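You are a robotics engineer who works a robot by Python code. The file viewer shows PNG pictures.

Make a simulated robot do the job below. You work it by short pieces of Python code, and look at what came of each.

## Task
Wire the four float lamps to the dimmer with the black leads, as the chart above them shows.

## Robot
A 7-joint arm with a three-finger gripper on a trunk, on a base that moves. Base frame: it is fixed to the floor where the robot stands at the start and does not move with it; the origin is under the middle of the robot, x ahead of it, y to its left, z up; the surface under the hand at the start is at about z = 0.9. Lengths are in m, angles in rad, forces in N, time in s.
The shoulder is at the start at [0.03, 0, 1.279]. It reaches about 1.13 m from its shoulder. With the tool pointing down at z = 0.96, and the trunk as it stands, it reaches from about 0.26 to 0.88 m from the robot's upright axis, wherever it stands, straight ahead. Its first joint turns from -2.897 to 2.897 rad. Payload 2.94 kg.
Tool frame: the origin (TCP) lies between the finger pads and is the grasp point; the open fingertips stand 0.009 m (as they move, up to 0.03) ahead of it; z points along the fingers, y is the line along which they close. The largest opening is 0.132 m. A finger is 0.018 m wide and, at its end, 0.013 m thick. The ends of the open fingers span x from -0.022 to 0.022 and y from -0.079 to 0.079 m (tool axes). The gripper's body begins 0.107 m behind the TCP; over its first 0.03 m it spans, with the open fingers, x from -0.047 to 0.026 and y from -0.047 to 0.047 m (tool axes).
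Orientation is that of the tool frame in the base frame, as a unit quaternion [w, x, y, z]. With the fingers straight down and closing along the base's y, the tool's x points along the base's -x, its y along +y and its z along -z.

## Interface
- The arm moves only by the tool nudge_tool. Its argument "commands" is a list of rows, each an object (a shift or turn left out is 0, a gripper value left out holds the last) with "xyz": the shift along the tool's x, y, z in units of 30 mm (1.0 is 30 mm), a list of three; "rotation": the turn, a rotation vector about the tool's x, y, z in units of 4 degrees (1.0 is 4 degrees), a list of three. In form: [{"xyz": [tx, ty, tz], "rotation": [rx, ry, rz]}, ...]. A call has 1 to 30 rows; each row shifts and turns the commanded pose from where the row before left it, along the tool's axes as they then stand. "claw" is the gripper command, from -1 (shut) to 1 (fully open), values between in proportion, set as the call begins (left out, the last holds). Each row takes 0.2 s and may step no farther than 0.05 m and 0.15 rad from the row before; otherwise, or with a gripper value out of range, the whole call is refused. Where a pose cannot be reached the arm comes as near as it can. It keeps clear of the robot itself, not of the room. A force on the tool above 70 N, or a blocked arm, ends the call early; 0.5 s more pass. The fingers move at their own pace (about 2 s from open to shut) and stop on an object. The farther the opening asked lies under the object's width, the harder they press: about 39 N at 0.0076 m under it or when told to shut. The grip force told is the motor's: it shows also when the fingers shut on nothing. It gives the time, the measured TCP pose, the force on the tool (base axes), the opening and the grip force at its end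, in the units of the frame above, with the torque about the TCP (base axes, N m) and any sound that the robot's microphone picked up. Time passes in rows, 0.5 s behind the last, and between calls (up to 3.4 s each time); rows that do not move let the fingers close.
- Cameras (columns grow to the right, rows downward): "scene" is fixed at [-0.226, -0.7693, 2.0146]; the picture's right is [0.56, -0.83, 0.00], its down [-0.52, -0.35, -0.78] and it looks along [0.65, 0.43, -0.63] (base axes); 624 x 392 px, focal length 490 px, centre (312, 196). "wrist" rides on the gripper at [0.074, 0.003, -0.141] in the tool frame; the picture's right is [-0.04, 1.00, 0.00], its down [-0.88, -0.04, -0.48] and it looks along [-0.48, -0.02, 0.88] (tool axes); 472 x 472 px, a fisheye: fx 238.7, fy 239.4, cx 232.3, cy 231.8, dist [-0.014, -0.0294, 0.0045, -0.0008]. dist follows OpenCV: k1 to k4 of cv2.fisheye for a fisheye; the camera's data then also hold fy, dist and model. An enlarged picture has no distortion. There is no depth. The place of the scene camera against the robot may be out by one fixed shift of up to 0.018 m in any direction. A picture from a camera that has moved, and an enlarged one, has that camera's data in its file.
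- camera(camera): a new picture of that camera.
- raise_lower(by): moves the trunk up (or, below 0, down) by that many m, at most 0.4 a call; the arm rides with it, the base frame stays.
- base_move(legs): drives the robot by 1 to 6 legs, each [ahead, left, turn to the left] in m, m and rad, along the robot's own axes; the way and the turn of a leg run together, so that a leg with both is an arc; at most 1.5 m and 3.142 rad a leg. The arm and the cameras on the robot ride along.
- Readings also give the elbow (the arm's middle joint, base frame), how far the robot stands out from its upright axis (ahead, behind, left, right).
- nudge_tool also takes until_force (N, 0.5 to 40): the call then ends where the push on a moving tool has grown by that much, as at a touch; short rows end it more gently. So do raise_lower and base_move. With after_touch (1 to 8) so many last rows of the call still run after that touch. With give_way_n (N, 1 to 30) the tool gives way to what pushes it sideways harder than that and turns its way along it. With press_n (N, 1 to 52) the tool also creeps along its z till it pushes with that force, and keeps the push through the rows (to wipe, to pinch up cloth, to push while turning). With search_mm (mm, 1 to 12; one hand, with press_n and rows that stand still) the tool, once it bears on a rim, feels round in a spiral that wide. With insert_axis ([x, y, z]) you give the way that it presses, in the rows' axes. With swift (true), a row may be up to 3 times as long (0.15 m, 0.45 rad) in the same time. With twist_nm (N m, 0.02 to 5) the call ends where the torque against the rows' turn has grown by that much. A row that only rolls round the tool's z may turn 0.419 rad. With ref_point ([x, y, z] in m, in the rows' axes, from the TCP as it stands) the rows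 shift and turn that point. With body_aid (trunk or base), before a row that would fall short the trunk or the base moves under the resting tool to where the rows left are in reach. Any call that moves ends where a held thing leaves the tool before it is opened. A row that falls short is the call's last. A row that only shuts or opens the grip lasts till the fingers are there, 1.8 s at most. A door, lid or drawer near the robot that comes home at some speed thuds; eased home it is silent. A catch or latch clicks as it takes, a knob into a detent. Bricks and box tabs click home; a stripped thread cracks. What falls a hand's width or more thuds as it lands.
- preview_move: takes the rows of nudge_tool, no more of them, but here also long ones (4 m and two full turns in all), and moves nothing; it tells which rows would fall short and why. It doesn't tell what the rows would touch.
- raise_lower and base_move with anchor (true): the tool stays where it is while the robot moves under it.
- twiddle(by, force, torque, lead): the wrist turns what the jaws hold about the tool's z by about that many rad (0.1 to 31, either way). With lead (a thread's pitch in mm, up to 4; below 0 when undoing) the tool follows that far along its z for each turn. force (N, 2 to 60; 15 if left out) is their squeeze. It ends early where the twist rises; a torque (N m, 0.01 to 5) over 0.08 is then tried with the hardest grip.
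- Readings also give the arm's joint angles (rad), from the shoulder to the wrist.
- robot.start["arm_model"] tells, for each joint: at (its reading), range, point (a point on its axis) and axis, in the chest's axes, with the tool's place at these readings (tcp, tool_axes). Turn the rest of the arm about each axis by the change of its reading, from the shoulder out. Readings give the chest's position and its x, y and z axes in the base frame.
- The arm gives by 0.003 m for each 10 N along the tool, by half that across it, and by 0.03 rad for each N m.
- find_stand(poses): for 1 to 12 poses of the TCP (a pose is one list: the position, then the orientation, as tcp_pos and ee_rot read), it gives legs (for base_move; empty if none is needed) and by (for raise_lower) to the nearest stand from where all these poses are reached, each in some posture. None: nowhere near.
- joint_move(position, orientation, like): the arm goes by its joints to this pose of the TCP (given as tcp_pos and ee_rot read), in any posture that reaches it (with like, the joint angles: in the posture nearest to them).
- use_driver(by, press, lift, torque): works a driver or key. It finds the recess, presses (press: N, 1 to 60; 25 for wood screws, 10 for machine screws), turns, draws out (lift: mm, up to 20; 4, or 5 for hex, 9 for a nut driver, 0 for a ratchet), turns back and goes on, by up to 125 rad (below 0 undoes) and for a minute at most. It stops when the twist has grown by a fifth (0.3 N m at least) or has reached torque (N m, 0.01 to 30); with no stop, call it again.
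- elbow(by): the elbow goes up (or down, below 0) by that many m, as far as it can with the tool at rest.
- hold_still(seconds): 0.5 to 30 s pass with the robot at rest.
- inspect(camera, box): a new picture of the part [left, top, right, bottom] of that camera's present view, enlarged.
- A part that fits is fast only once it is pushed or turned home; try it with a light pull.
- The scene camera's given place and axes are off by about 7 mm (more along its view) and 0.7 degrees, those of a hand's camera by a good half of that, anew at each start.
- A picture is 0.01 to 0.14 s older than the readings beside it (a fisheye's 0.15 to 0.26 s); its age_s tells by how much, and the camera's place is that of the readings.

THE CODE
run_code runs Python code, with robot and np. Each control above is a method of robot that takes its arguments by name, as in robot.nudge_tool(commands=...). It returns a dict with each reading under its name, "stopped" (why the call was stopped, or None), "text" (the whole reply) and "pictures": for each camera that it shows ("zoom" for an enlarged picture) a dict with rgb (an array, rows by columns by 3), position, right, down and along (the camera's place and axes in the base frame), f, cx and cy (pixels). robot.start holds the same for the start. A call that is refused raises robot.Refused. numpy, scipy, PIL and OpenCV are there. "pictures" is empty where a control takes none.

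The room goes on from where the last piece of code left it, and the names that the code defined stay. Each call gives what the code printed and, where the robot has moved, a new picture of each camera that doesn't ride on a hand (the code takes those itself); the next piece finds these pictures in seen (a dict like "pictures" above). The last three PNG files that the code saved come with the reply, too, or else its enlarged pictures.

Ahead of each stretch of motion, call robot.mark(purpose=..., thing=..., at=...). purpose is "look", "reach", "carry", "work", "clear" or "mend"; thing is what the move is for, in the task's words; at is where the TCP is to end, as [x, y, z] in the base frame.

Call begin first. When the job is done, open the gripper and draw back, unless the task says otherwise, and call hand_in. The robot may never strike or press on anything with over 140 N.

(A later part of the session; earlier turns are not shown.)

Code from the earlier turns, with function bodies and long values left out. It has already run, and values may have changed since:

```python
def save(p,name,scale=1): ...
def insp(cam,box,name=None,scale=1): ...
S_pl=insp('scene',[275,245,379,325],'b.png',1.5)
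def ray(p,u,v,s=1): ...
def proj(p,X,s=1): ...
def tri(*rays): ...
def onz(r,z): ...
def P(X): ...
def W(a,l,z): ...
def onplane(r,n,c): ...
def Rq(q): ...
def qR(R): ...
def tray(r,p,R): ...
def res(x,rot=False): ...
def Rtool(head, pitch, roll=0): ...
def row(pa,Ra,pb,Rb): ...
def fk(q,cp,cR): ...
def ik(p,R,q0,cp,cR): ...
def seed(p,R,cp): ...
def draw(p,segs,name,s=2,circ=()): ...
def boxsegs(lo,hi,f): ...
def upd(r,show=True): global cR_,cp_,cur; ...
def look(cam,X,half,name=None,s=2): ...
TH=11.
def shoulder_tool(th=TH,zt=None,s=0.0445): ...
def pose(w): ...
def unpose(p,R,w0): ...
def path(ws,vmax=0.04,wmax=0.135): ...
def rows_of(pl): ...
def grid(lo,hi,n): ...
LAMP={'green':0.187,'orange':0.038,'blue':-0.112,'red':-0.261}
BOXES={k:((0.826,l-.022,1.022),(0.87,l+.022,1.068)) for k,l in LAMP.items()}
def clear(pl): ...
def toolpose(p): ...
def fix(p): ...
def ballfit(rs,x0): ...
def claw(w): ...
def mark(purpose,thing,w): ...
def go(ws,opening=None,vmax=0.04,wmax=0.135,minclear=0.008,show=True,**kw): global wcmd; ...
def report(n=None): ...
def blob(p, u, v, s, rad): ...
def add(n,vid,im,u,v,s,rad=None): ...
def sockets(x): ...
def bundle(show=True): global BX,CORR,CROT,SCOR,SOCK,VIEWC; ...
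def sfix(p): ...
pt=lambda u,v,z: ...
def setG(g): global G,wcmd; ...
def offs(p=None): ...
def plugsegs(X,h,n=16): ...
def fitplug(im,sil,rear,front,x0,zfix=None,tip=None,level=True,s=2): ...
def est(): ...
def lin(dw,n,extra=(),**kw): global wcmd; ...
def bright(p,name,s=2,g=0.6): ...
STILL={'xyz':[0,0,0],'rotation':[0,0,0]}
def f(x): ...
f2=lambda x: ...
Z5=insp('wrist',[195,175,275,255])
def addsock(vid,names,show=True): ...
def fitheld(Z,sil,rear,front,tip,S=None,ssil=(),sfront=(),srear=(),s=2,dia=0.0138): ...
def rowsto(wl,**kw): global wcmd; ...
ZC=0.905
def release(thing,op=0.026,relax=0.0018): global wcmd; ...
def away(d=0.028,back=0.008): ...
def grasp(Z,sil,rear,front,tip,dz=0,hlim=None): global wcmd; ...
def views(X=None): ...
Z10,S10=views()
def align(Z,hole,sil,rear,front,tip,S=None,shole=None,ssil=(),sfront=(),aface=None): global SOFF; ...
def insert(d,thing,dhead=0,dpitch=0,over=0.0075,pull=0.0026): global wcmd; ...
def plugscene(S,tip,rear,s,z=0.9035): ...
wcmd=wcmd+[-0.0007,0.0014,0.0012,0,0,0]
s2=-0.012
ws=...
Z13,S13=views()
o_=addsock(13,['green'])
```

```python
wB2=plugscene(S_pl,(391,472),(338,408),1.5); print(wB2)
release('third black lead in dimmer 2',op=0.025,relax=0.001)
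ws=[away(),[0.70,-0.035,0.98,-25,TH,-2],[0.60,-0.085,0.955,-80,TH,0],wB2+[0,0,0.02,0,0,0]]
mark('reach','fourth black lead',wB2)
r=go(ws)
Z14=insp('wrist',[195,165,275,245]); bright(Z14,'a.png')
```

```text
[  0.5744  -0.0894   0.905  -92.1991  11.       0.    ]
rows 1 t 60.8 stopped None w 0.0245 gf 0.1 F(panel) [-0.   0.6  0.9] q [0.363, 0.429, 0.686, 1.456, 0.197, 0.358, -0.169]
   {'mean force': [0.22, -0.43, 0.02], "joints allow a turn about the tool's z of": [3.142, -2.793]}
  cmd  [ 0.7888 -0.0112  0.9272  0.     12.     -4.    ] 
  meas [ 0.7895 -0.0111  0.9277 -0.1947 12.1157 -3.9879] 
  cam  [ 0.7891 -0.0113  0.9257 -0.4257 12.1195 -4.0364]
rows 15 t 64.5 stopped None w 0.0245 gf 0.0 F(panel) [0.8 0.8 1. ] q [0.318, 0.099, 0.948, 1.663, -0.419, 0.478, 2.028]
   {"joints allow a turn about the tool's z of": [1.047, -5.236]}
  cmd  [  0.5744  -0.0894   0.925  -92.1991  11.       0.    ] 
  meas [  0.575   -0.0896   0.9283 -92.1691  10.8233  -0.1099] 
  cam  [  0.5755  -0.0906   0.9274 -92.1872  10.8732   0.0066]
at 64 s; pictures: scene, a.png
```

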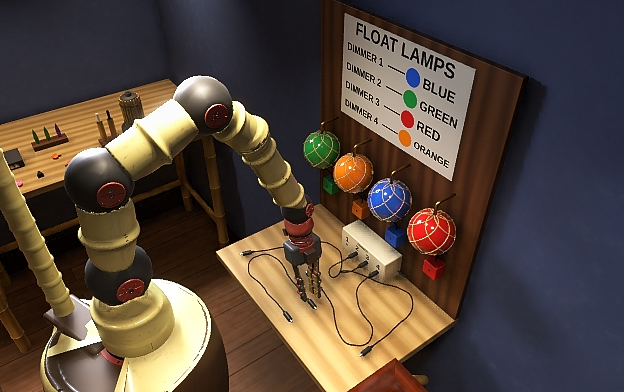

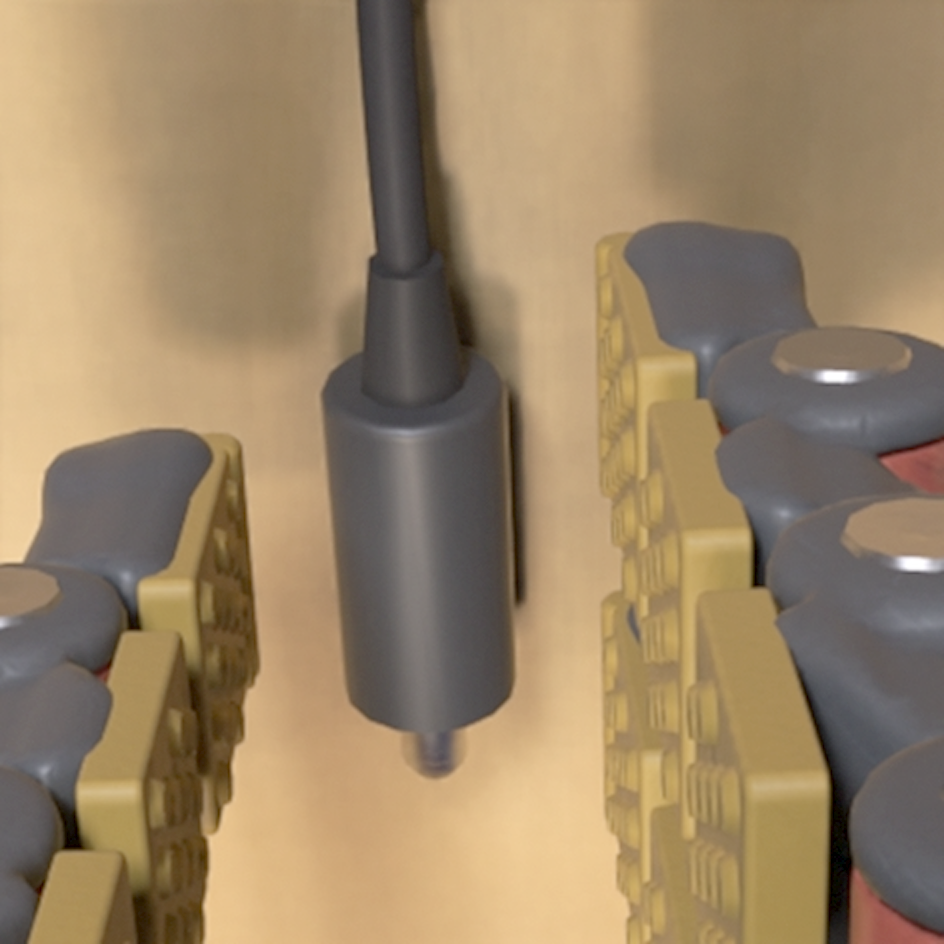

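```python
wcmd=est()
Z15=grasp(Z14,[(322,402),(503,395),(346,672),(514,668)],[(412,435)],[(431,732)],(435,779))
```

```text
plug [  0.5746  -0.0922   0.9047 -91.8091   0.0737] [-1.3 -1.4 -1.3 -1.3 -1.9  2.9 -1.   1.3  0.7]
move [-0.0009 -0.0016 -0.0226  0.3781  0.1268 -0.0066]
rows 5 t 65.7 stopped None w 0.0245 gf 0.1 F(panel) [-0.5  0.2  8. ] q [0.321, 0.134, 0.977, 1.635, -0.449, 0.442, 2.049]
   {"joints allow a turn about the tool's z of": [1.047, -5.236]}
  cmd  [  0.5743  -0.0917   0.9052 -91.8     10.975   -0.0583] 
  meas [  0.5753  -0.0913   0.9067 -91.663   10.8176  -0.0619] 
  cam  [  0.5766  -0.0916   0.9062 -91.7109  10.7806  -0.1263]
rows None t 66.6 stopped None w 0.0136 gf 32.9 F(panel) [ 2.1 -0.8  4. ] q [0.318, 0.133, 0.981, 1.632, -0.461, 0.443, 2.063]
   {'mean force': [1.19, -0.48, 5.6], "joints allow a turn about the tool's z of": [1.047, -5.236]}
  cmd  [  0.5743  -0.0917   0.9052 -91.8     10.975   -0.0583] 
  meas [  0.5767  -0.0913   0.9053 -91.5871  11.0486  -0.1817] 
  cam  [  0.5768  -0.0914   0.9033 -91.7011  11.1557  -0.1121]
at 67 s; pictures: scene, a.png
```

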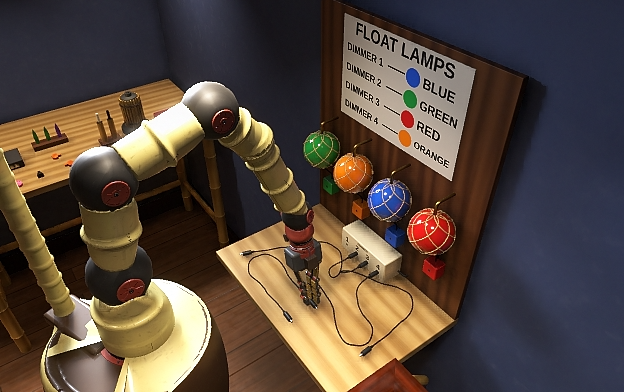

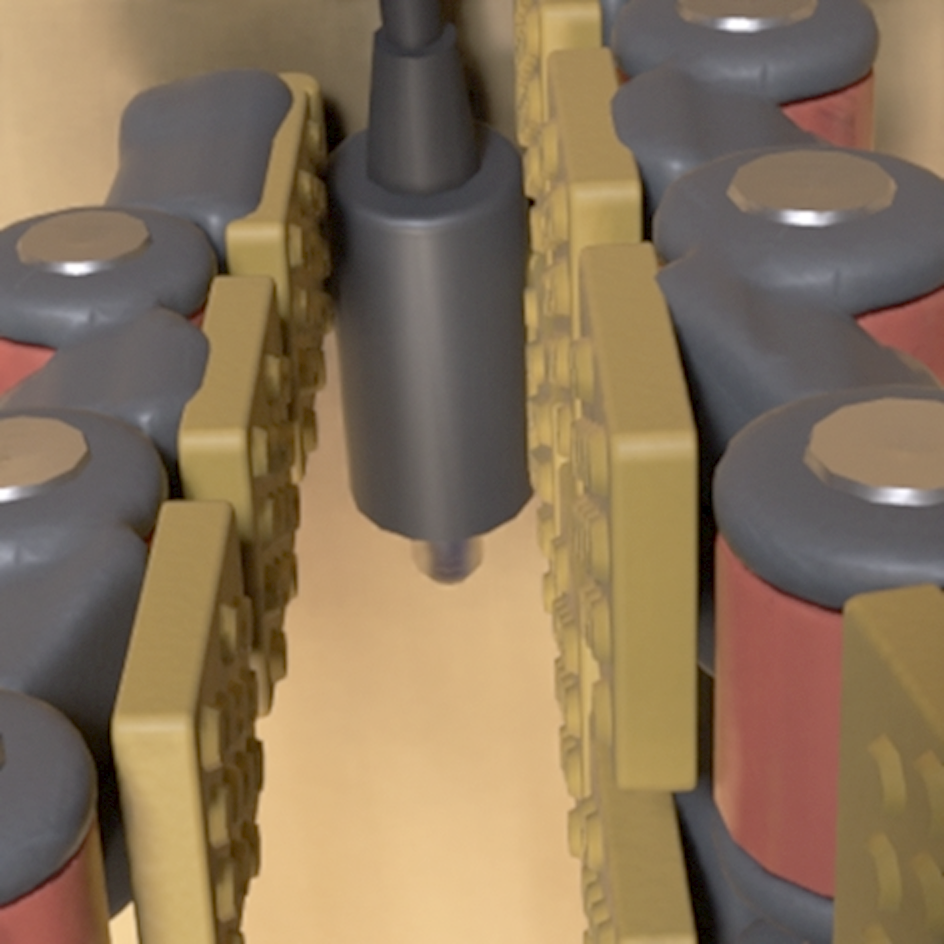

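```python
wcmd=wcmd+[0.001,0,-0.001,0,0,0]
s1=0.036
ws=[[0.578,-0.088,0.94,-90,TH,0],[0.635,-0.06,0.99,-62,TH,4],[0.725,0.012,0.98,-18,TH,11],[0.762,s1,0.94,-1,TH,15],[0.774,s1,0.9268,0,TH,15]]
print(clear(path([wcmd]+ws)),clear([pose([0.792,s1,0.926,0,10,15])]))
mark('carry','fourth black lead to dimmer 1',ws[-1])
r=go(ws,vmax=0.03,wmax=0.14)
Z16,S16=views()
```

```text
[((0.025, 'cam2', 13), 'ball'), ((0.027, 'fing', 16), 'dimmer'), ((0.044, 'fing', 0), 'table')] [((0.008, 'fing', 0), 'dimmer'), ((0.014, 'flange', 0), 'ball'), ((0.039, 'cam2', 0), 'orange')]
rows 16 t 70.9 stopped None w 0.0136 gf 38.9 F(panel) [-0.1 -1.7 -0.3] q [0.119, 0.431, 0.73, 1.408, -0.621, 0.52, 0.754]
   {"joints allow a turn about the tool's z of": [2.443, -3.84]}
  cmd  [ 0.774   0.036   0.9268  0.     11.     15.    ] 
  meas [ 0.7715  0.0346  0.926  -0.2287 11.2081 14.8487] 
  cam  [ 0.7719  0.0342  0.9243 -0.1849 11.1131 14.8837]
at 71 s; pictures: scene, a.png, b.png, c.png
```

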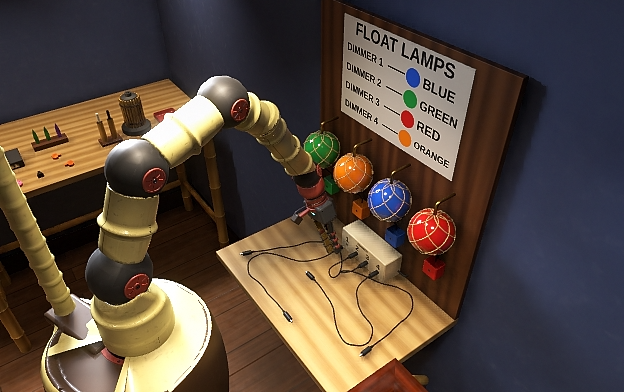

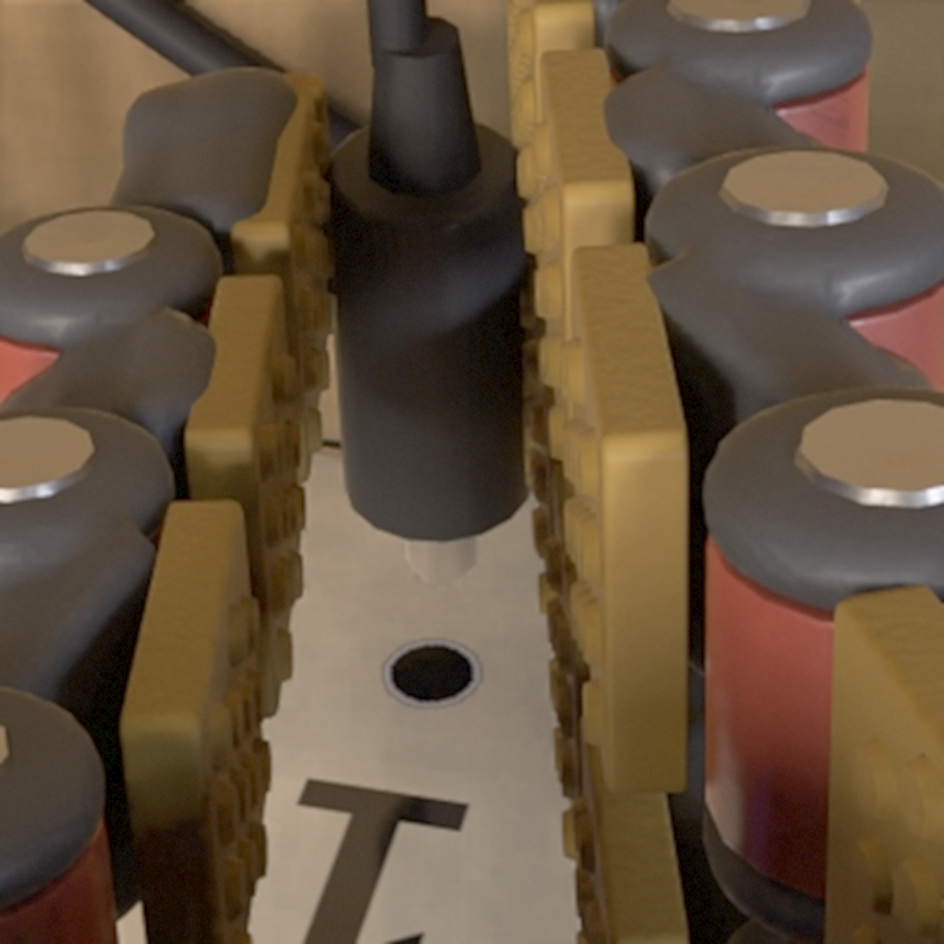

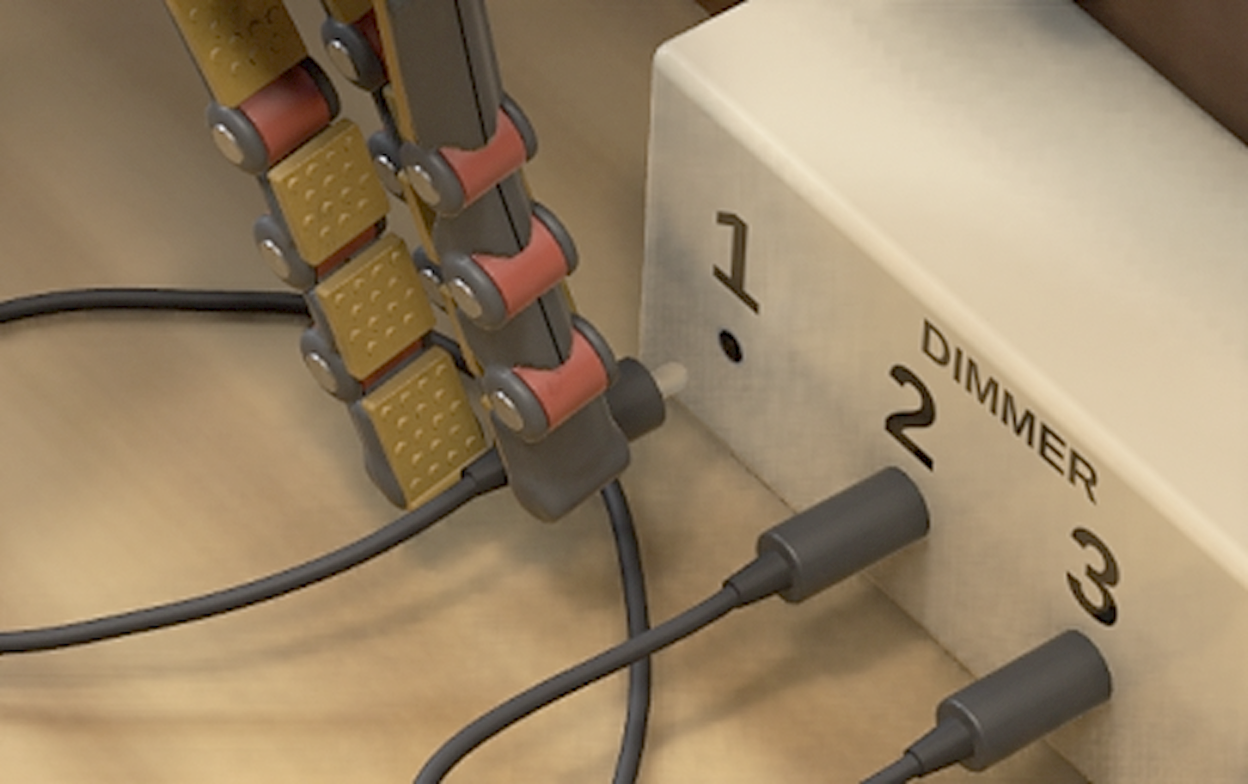

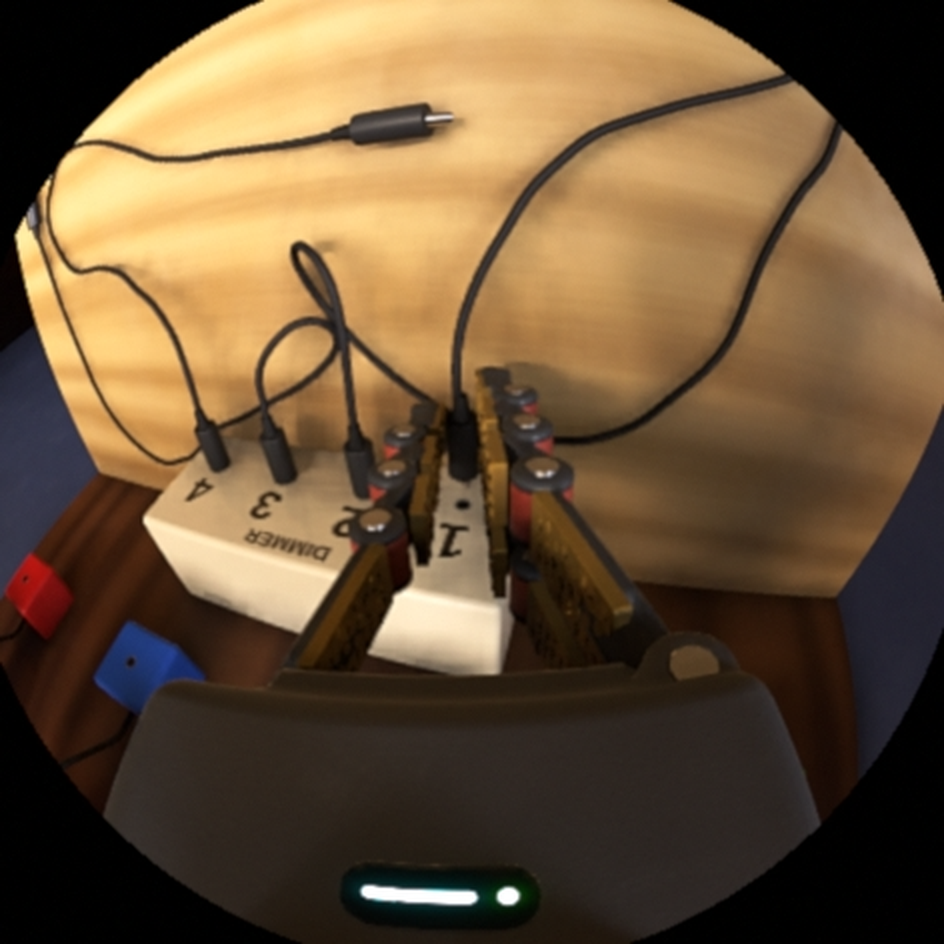

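```python
sk,x=align(Z16,(433,673),[(328,180),(523,170),(344,480),(529,480)],[(426,228),(370,124),(480,123)],[(438,540)],(441,587),S16,(730,346),[(645,433)],[(640,362),(656,381),(666,408)])
add('d1',16,Z16,*blob(Z16,433,673,2,62)[0],2)
o_=addsock(16,['blue']); save(o_['blue'][0],'a.png')
```

```text
hole 432.32489451476795 673.5021097046414 948
scene hole 730.3858267716536 346.0551181102362 [ 0.0009 -0.      0.0008]
socket [0.7884 0.0334 0.9273] 
plug [ 0.7696  0.0343  0.926  -1.248  -0.768 ] [-3.6 -3.2 -0.8 -1.3 -1.9 -2.2 -4.  -1.3 -0.6 -1.1 -1.8 -2.1 -0.8 -0.3] 
held [-0.0227 -0.0001  0.0291] 
diff [ 0.0188 -0.0009  0.0013] diff by G [ 0.0165 -0.0008  0.003 ]
blue 872 [ 0.     -0.0033 -0.001 ]
at 71 s; pictures: a.png
```

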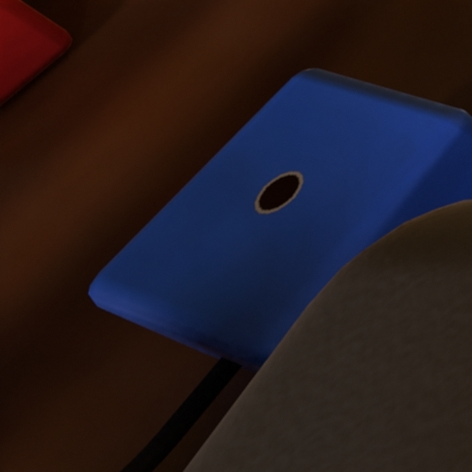

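```python
tg=insert([0.0188,-0.0009,0.0012],'fourth black lead into dimmer 1',dhead=0.9,dpitch=0.6,pull=0.003)
ST=insp('scene',[215,190,465,370],'c.png',2.5)
bundle()
```

```text
rows 12 t 73.5 stopped None w 0.0136 gf 39.5 F(panel) [-12.3   1.9   1.7] q [0.127, 0.485, 0.693, 1.358, -0.593, 0.55, 0.693]
   {"joints allow a turn about the tool's z of": [2.443, -3.84], 'heard': 'snap'}
  cmd  [ 0.8003  0.0351  0.928   0.9    11.6    15.    ] 
  meas [ 0.7928  0.0356  0.9279  0.9559 10.7607 15.2553] 
  cam  [ 0.7925  0.0351  0.9264  1.0234 10.8724 15.4304]
rows 2 t 74.4 stopped None w 0.0136 gf 39.0 F(panel) [ 6.5 -0.5 -2.5] q [0.126, 0.459, 0.712, 1.375, -0.623, 0.524, 0.721]
   {'mean force': [4.0, -1.52, -1.69], "joints allow a turn about the tool's z of": [2.443, -3.84]}
  cmd  [ 0.7898  0.0351  0.928   0.9    11.6    15.    ] 
  meas [ 0.7921  0.0363  0.9279  1.0655 11.7705 15.0961] 
  cam  [ 0.7917  0.0352  0.9265  1.1678 11.7073 15.1603]
pull [ 4.279  -0.0154 -1.69  ]
cost 46.843668751459106 274
wrist [ 0.7396  1.9052 -4.3397  0.1953  0.0846  0.0412] [0.2963 0.3082 0.5898 0.0815 0.1004 0.0912]
scene [-1.0667 -6.6852 -0.0692  0.3015  0.1435  0.0426]
sock [  -0.0287  791.195   -36.7148  925.9622   47.8643  825.3806  -36.5603 1045.2708  149.8295] [0.1185 0.5995 0.3894 0.8252 0.1142 0.599  0.4494 0.6979 0.3353]
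fing [24.6021 29.2768  8.7117] [0.3528 0.6494 0.4792]
view 0 [ 0.2063  0.4075  0.8137 -0.0254 -0.0976  0.0796]
view 1 [ 0.663  -1.0112 -1.9555 -0.0405  0.0939 -0.1375]
view 2 [ 0.4157 -1.6415  0.5318 -0.0041 -0.0068  0.0026]
view 6 [-1.1888  0.606   0.2799  0.0162 -0.0291  0.0151]
view 10 [-1.0364 -0.6134 -0.6409 -0.0011  0.0211 -0.0184]
view 13 [-0.1425  0.3903  0.1226 -0.0158 -0.0126  0.04  ]
view 16 [ 1.0896  1.9051  0.8488 -0.0328 -0.0392  0.0179]
B1tip [494.0745 -96.3925 903.7129]
B2tip [ 574.1719 -100.0268  904.7078]
C1tip [624.778   44.6771 905.0885]
C2rear [709.542   20.7553 904.2715]
C2tip [703.7554  57.7264 904.4088]
D1tip [ 570.326  -206.6352  905.1818]
D2tip [ 583.2209 -284.6043  905.0701]
at 74 s; pictures: scene, a.png, b.png, c.png
```

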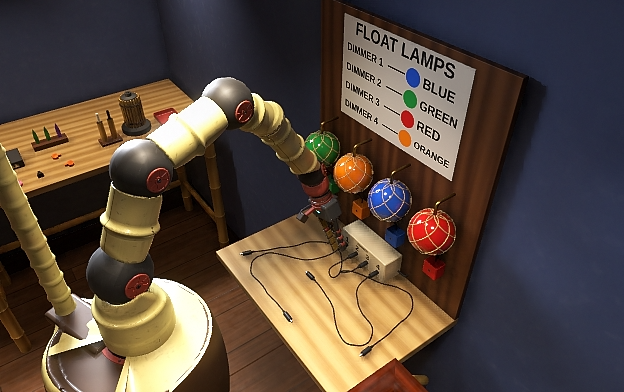

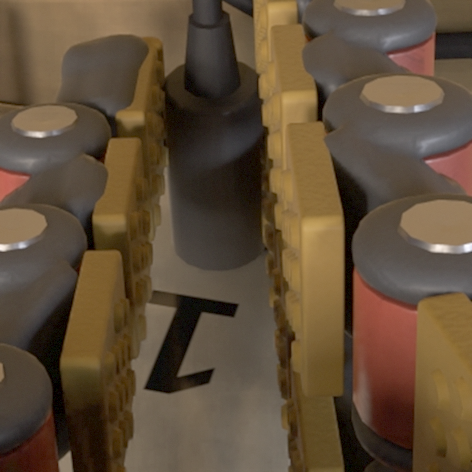

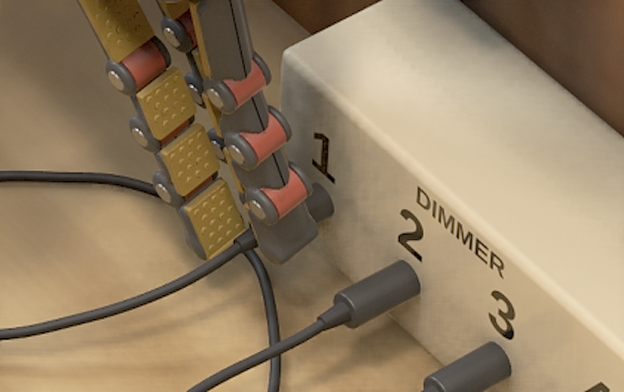

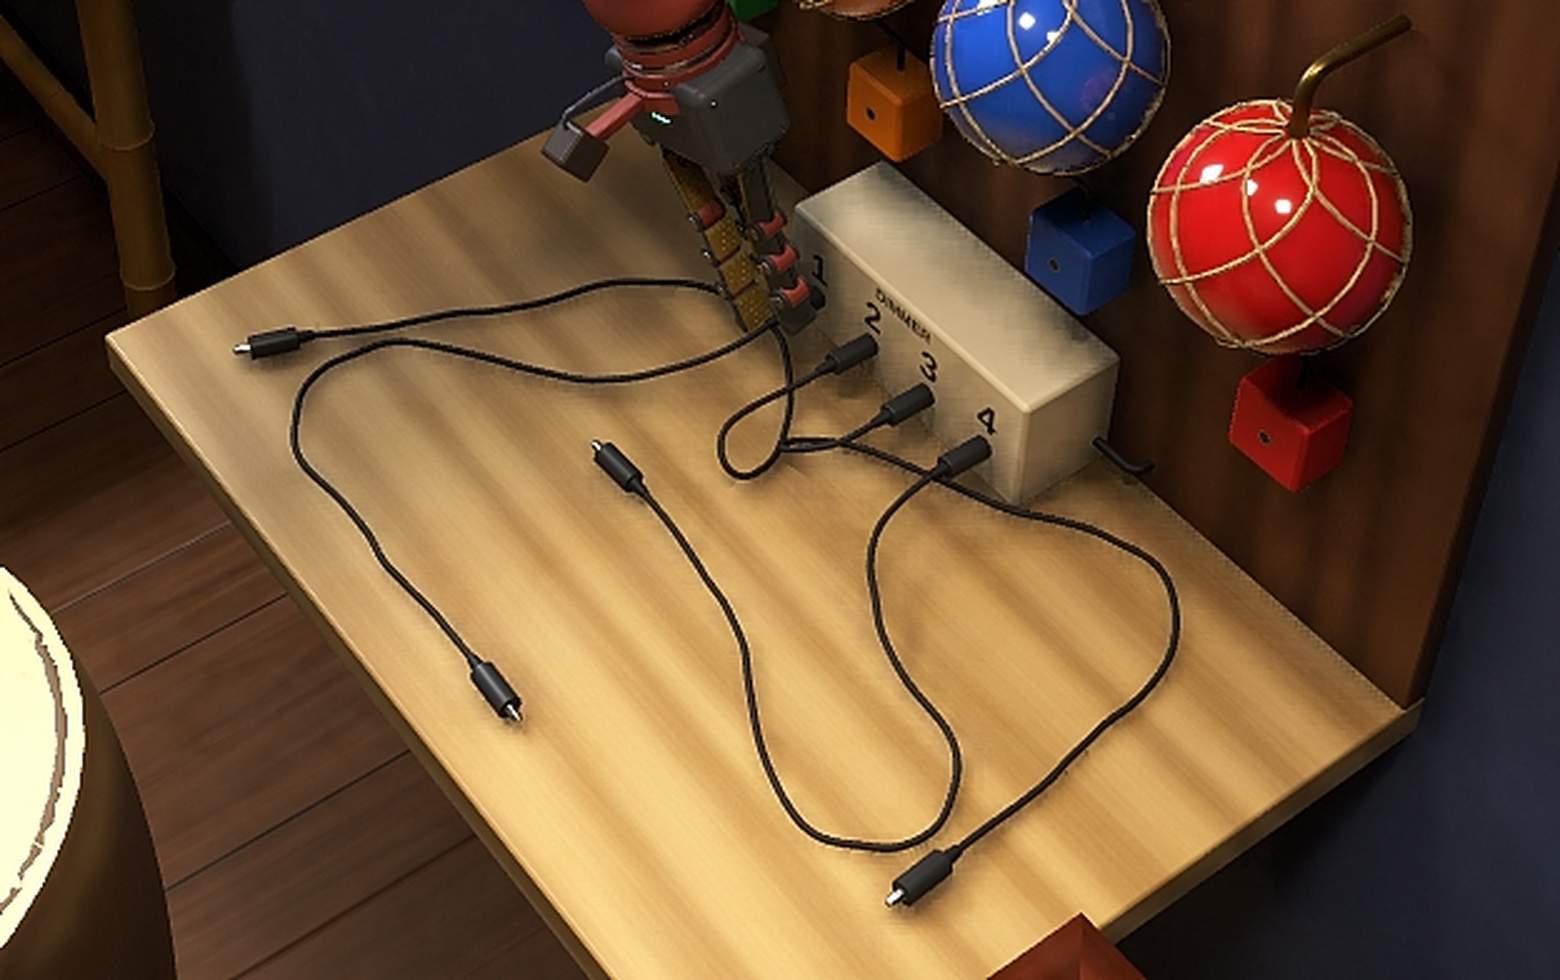

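```python
wC1=plugscene(ST,(594,440),(633,479),2.5,0.9048); print(wC1)
release('fourth black lead in dimmer 1',op=0.025,relax=0.0016)
ws=[away(),[0.715,0.035,0.975,25,TH,9],[0.64,0.034,0.955,88,TH,1],wC1+[0,0,0.02,0,0,0]]
mark('reach','free plug of dimmer 4 lead',wC1)
r=go(ws)
Z17=insp('wrist',[195,165,275,245]); bright(Z17,'a.png')
LAMP={k:SOCK[k][1] for k in LAMP}; BOXES.update({k:((0.8254,l-.0225,1.023),(0.87,l+.0225,1.068)) for k,l in LAMP.items()}); BALLS=[(0.804,l,1.198) for l in LAMP.values()]
for ro in (76,80,84,88):
    for th in (10.2,12): print(ro,th,clear([pose([*SOCK['orange'],0,th,ro])]))
```

```text
[ 0.633   0.0263  0.905  91.3428 11.      0.    ]
rows 1 t 75.5 stopped None w 0.0246 gf 0.0 F(panel) [-0.1  0.6 -0.2] q [0.126, 0.461, 0.71, 1.375, -0.621, 0.524, 0.719]
   {'mean force': [0.88, -0.06, -0.85], "joints allow a turn about the tool's z of": [2.443, -3.84]}
  cmd  [ 0.7914  0.0351  0.928   0.9    11.6    15.    ] 
  meas [ 0.7911  0.0364  0.927   1.2073 11.527  15.1512] 
  cam  [ 0.7894  0.037   0.9257  1.2779 11.607  15.0781]
rows 15 t 79.4 stopped None w 0.0246 gf 0.2 F(panel) [-0.4 -0.  -0.1] q [0.415, 0.307, 0.735, 1.637, 0.412, 0.508, -2.007]
   {"joints allow a turn about the tool's z of": [5.061, -1.047]}
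  cmd  [ 0.633   0.0263  0.925  91.3428 11.      0.    ] 
  meas [ 0.6338  0.0259  0.9271 90.8829 11.2054  0.0293] 
  cam  [ 0.6345  0.0263  0.9239 90.9721 11.1468  0.1857]
76 10.2 [((0.005, 'cam2', 0), 'green'), ((0.008, 'body', 0), 'ball'), ((0.027, 'fing', 0), 'orange')]
76 12 [((0.009, 'body', 0), 'ball'), ((0.01, 'cam2', 0), 'green'), ((0.027, 'fing', 0), 'orange')]
80 10.2 [((0.005, 'cam2', 0), 'green'), ((0.02, 'body', 0), 'ball'), ((0.027, 'fing', 0), 'orange')]
80 12 [((0.01, 'cam2', 0), 'green'), ((0.02, 'body', 0), 'ball'), ((0.027, 'fing', 0), 'orange')]
84 10.2 [((0.005, 'cam2', 0), 'green'), ((0.027, 'fing', 0), 'orange'), ((0.032, 'body', 0), 'ball')]
84 12 [((0.01, 'cam2', 0), 'green'), ((0.028, 'fing', 0), 'orange'), ((0.032, 'body', 0), 'ball')]
88 10.2 [((0.005, 'cam2', 0), 'green'), ((0.028, 'fing', 0), 'orange'), ((0.039, 'cam2', 0), 'wall')]
88 12 [((0.01, 'cam2', 0), 'green'), ((0.028, 'fing', 0), 'orange'), ((0.039, 'fing', 0), 'dimmer')]
at 79 s; pictures: scene, a.png
```

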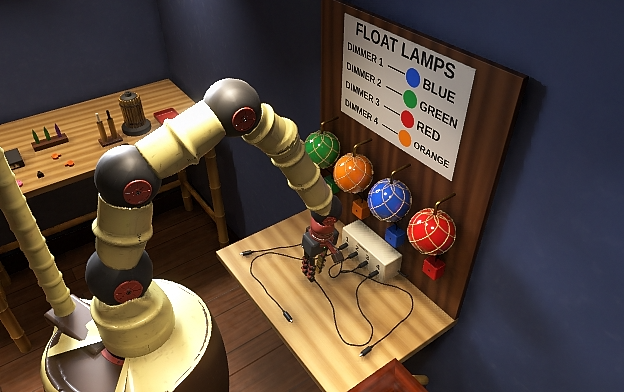

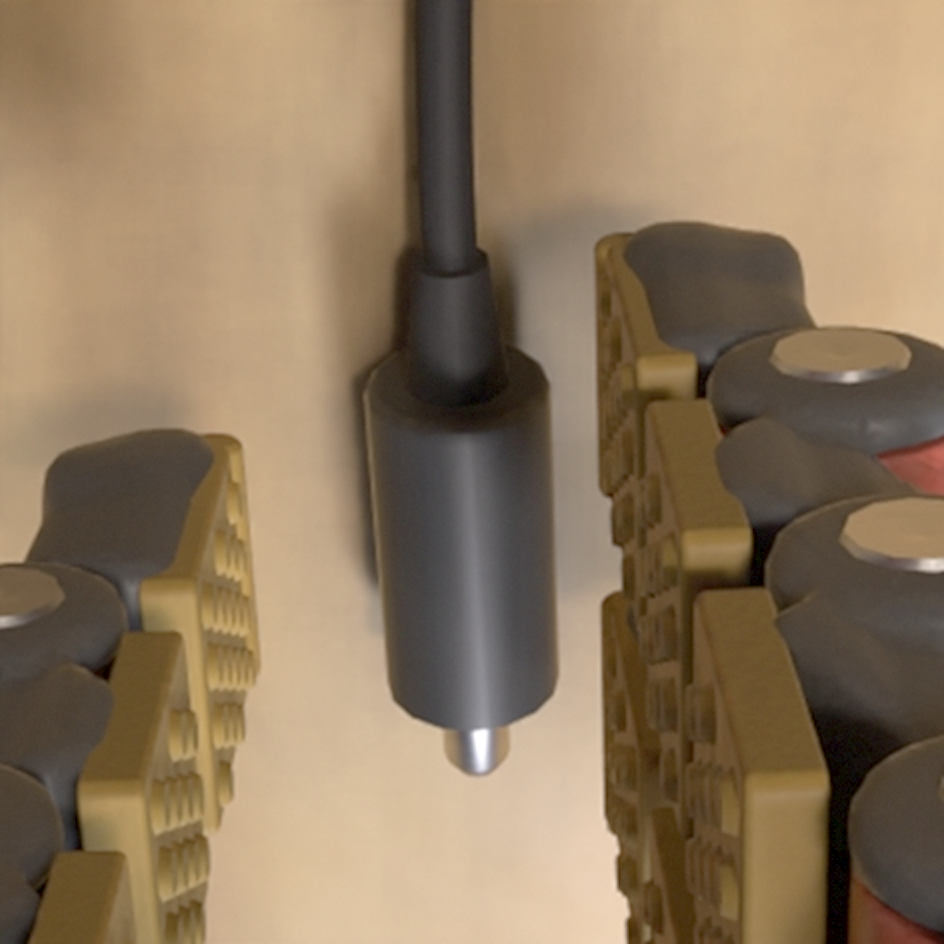

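```python
ZG=0.9055
Z18=grasp(Z17,[(367,400),(551,392),(389,668),(558,662)],[(459,432)],[(474,729)],(478,777))
```

```text
plug [ 0.6319  0.0267  0.903  91.3811  0.0182] [-0.9 -0.9 -1.5 -1.5 -0.7  1.4 -0.9 -0.2  0.2]
move [-0.0026  0.0004 -0.0198  0.4089 -0.1468 -0.1857]
rows 4 t 80.5 stopped None w 0.0246 gf 0.0 F(panel) [ 0.4  0.8 -0.2] q [0.41, 0.34, 0.749, 1.62, 0.412, 0.487, -2.016]
   {"joints allow a turn about the tool's z of": [5.061, -1.047]}
  cmd  [ 0.6305  0.0267  0.9052 91.7518 10.8532 -0.1857] 
  meas [ 0.6298  0.0257  0.9059 91.514  10.6885 -0.5638] 
  cam  [ 0.6293  0.0258  0.906  91.5478 10.8351 -0.4437]
rows None t 81.7 stopped None w 0.0136 gf 38.8 F(panel) [ 0.5 -0.5 -0.3] q [0.41, 0.342, 0.749, 1.618, 0.41, 0.489, -2.014]
   {'mean force': [-0.02, 0.07, -0.09], "joints allow a turn about the tool's z of": [5.061, -1.047]}
  cmd  [ 0.6305  0.0267  0.9052 91.7518 10.8532 -0.1857] 
  meas [ 0.6301  0.0257  0.9059 91.349  10.7782 -0.5125] 
  cam  [ 0.6294  0.0258  0.9058 91.5377 10.8438 -0.4957]
at 82 s; pictures: scene, a.png
```

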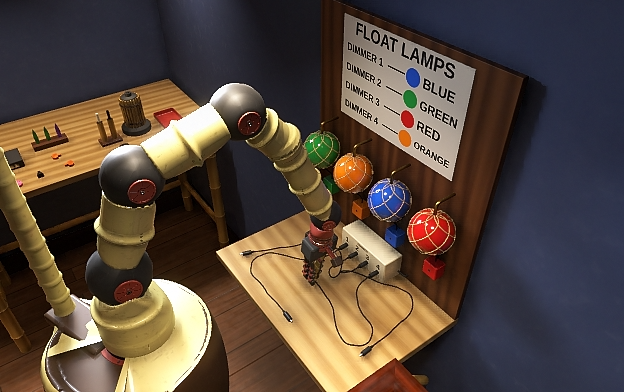

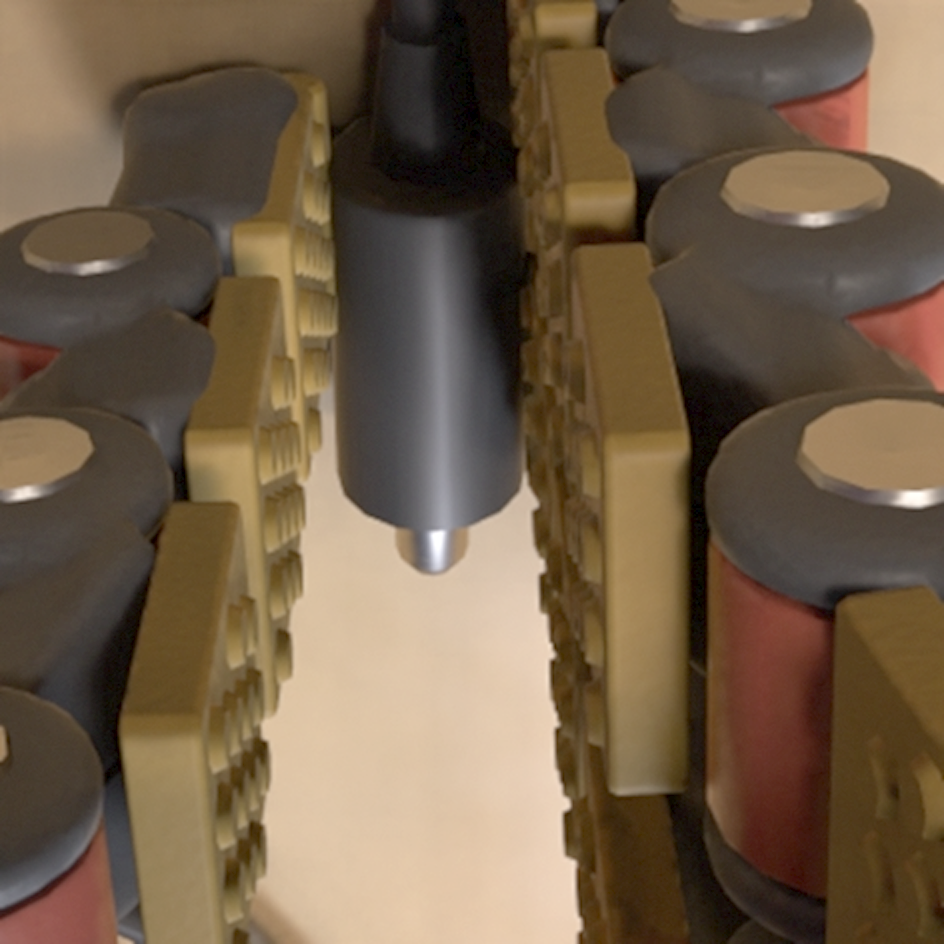

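```python
t,R=toolpose(Z18)
x,res_=fitplug(Z18,[(333,165),(336,400),(338,465),(522,465)],[(428,218)],[(431,530)],[.63,.0267,ZC,91],tip=(433,575),zfix=0.9045); print(x,res_,R.T@(W(*x[:3])-t))
t,R=toolpose(Z5)
x,res_=fitplug(Z5,[(331,430),(345,660),(349,725),(533,725)],[(428,476)],[(441,786)],[.704,.0495,ZC,99],tip=(445,830),zfix=0.9045); print(x,res_,R.T@(W(*x[:3])-t))
z=insp('wrist',[212,198,256,246]); bright(z,'a.png',2,0.5)
```

```text
[ 0.6303  0.0256  0.904  88.0717 -0.0316] [ 0.1 -0.4 -1.5 -1.6  0.1  0.8 -1.4 -1.1 -0.3] [-0.0241 -0.0007  0.033 ]
[ 0.7051  0.048   0.9043 97.5686 -0.0093] [ 0.2 -0.7 -1.  -1.4 -0.3  1.3 -1.3 -0.3 -0.1] [-0.0248  0.0001  0.0316]
at 82 s; pictures: a.png
```

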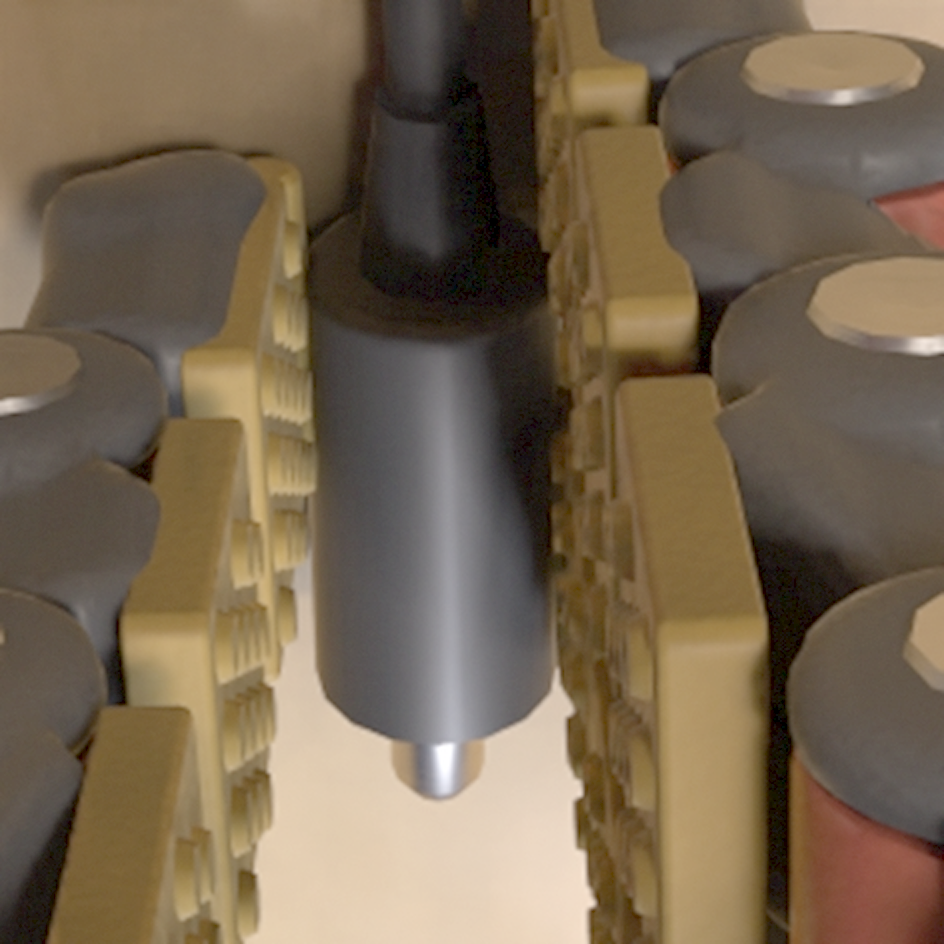

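```python
mark('mend','free plug of dimmer 4 lead',wcmd+[0.0005,0,-0.0025,0,0,0])
r=upd(robot.nudge_tool(commands=[STILL],claw=claw(0.019)),False)
r=lin([0.0006,-0.0002,-0.0026,-1,0,0],1)
upd(robot.nudge_tool(commands=[STILL],claw=-1),False); report()
Z18=insp('wrist',[195,195,275,275]); bright(Z18,'a.png')
ZG=0.9043
```

```text
rows 1 t 83.3 stopped None w 0.0192 gf 0.1 F(panel) [-0.7 -1.2  5.8] q [0.41, 0.34, 0.752, 1.62, 0.421, 0.476, -2.012]
   {"joints allow a turn about the tool's z of": [5.061, -1.047]}
  cmd  [ 0.6311  0.0265  0.9026 90.7518 10.8532 -0.1857] 
  meas [ 0.6317  0.0261  0.9067 90.5751 10.8544 -0.1045] 
  cam  [ 0.6293  0.0256  0.9052 90.633  10.8202 -0.0783]
rows None t 84.4 stopped None w 0.0142 gf 38.4 F(panel) [-3.1 -0.6  5.4] q [0.408, 0.344, 0.749, 1.62, 0.41, 0.48, -2.0]
   {'mean force': [-2.63, 0.22, 6.95], "joints allow a turn about the tool's z of": [5.061, -1.047]}
  cmd  [ 0.6311  0.0265  0.9026 90.7518 10.8532 -0.1857] 
  meas [ 0.6294  0.0262  0.906  90.5084 10.6454 -0.4032] 
  cam  [ 0.6286  0.0258  0.9052 90.6889 10.7094 -0.4627]
at 84 s; pictures: scene, a.png
```

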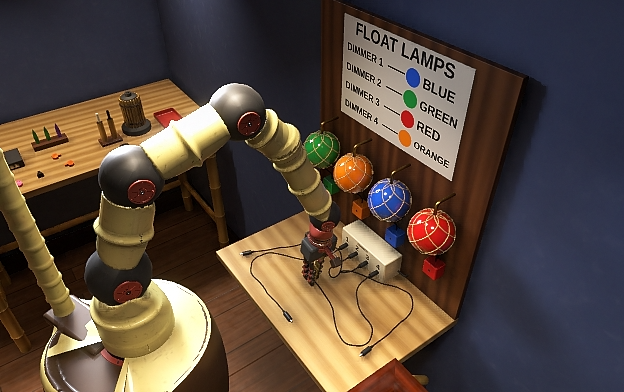

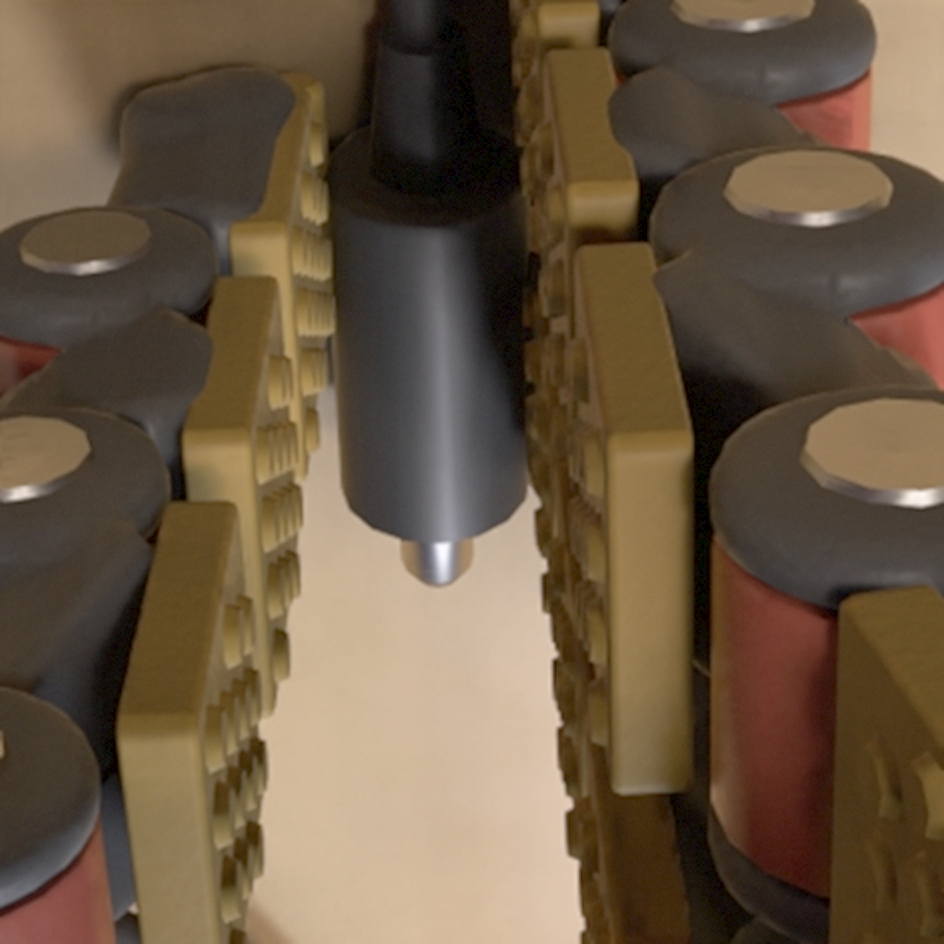

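```python
so=SOCK['orange']; print(so)
ws=[[0.632,0.028,0.94,87,TH,2],[0.665,0.036,1.005,42,TH,35],[0.735,so[1],1.041,5,12,76],[0.785,so[1],so[2],0,12,84],[so[0]-0.018,so[1],so[2],0,12,84]]
pl=path([wcmd]+ws,0.035,0.13); print(len(pl),clear(pl))
mark('carry','dimmer 4 lead to orange lamp',ws[-1])
r=go(ws,vmax=0.035,wmax=0.13)
Z19,S19=views()
```

```text
[0.8254 0.0384 1.0453]
22 [((0.028, 'cam2', 21), 'green'), ((0.036, 'body', 21), 'ball'), ((0.039, 'fing', 21), 'orange')]
rows 21 t 89.7 stopped None w 0.0134 gf 39.3 F(panel) [-0.7 -0.7 -0.2] q [-0.176, 1.15, 0.07, 1.358, 1.906, -1.651, -2.08]
   {"joints allow a turn about the tool's z of": [5.061, -0.873]}
  cmd  [ 0.8074  0.0384  1.0453  0.     12.     84.    ] 
  meas [ 0.8073  0.0374  1.0454  2.5424  9.2851 83.826 ] 
  cam  [ 0.8077  0.0384  1.0441  2.2551  9.66   83.875 ]
at 90 s; pictures: scene, a.png, b.png, c.png
```

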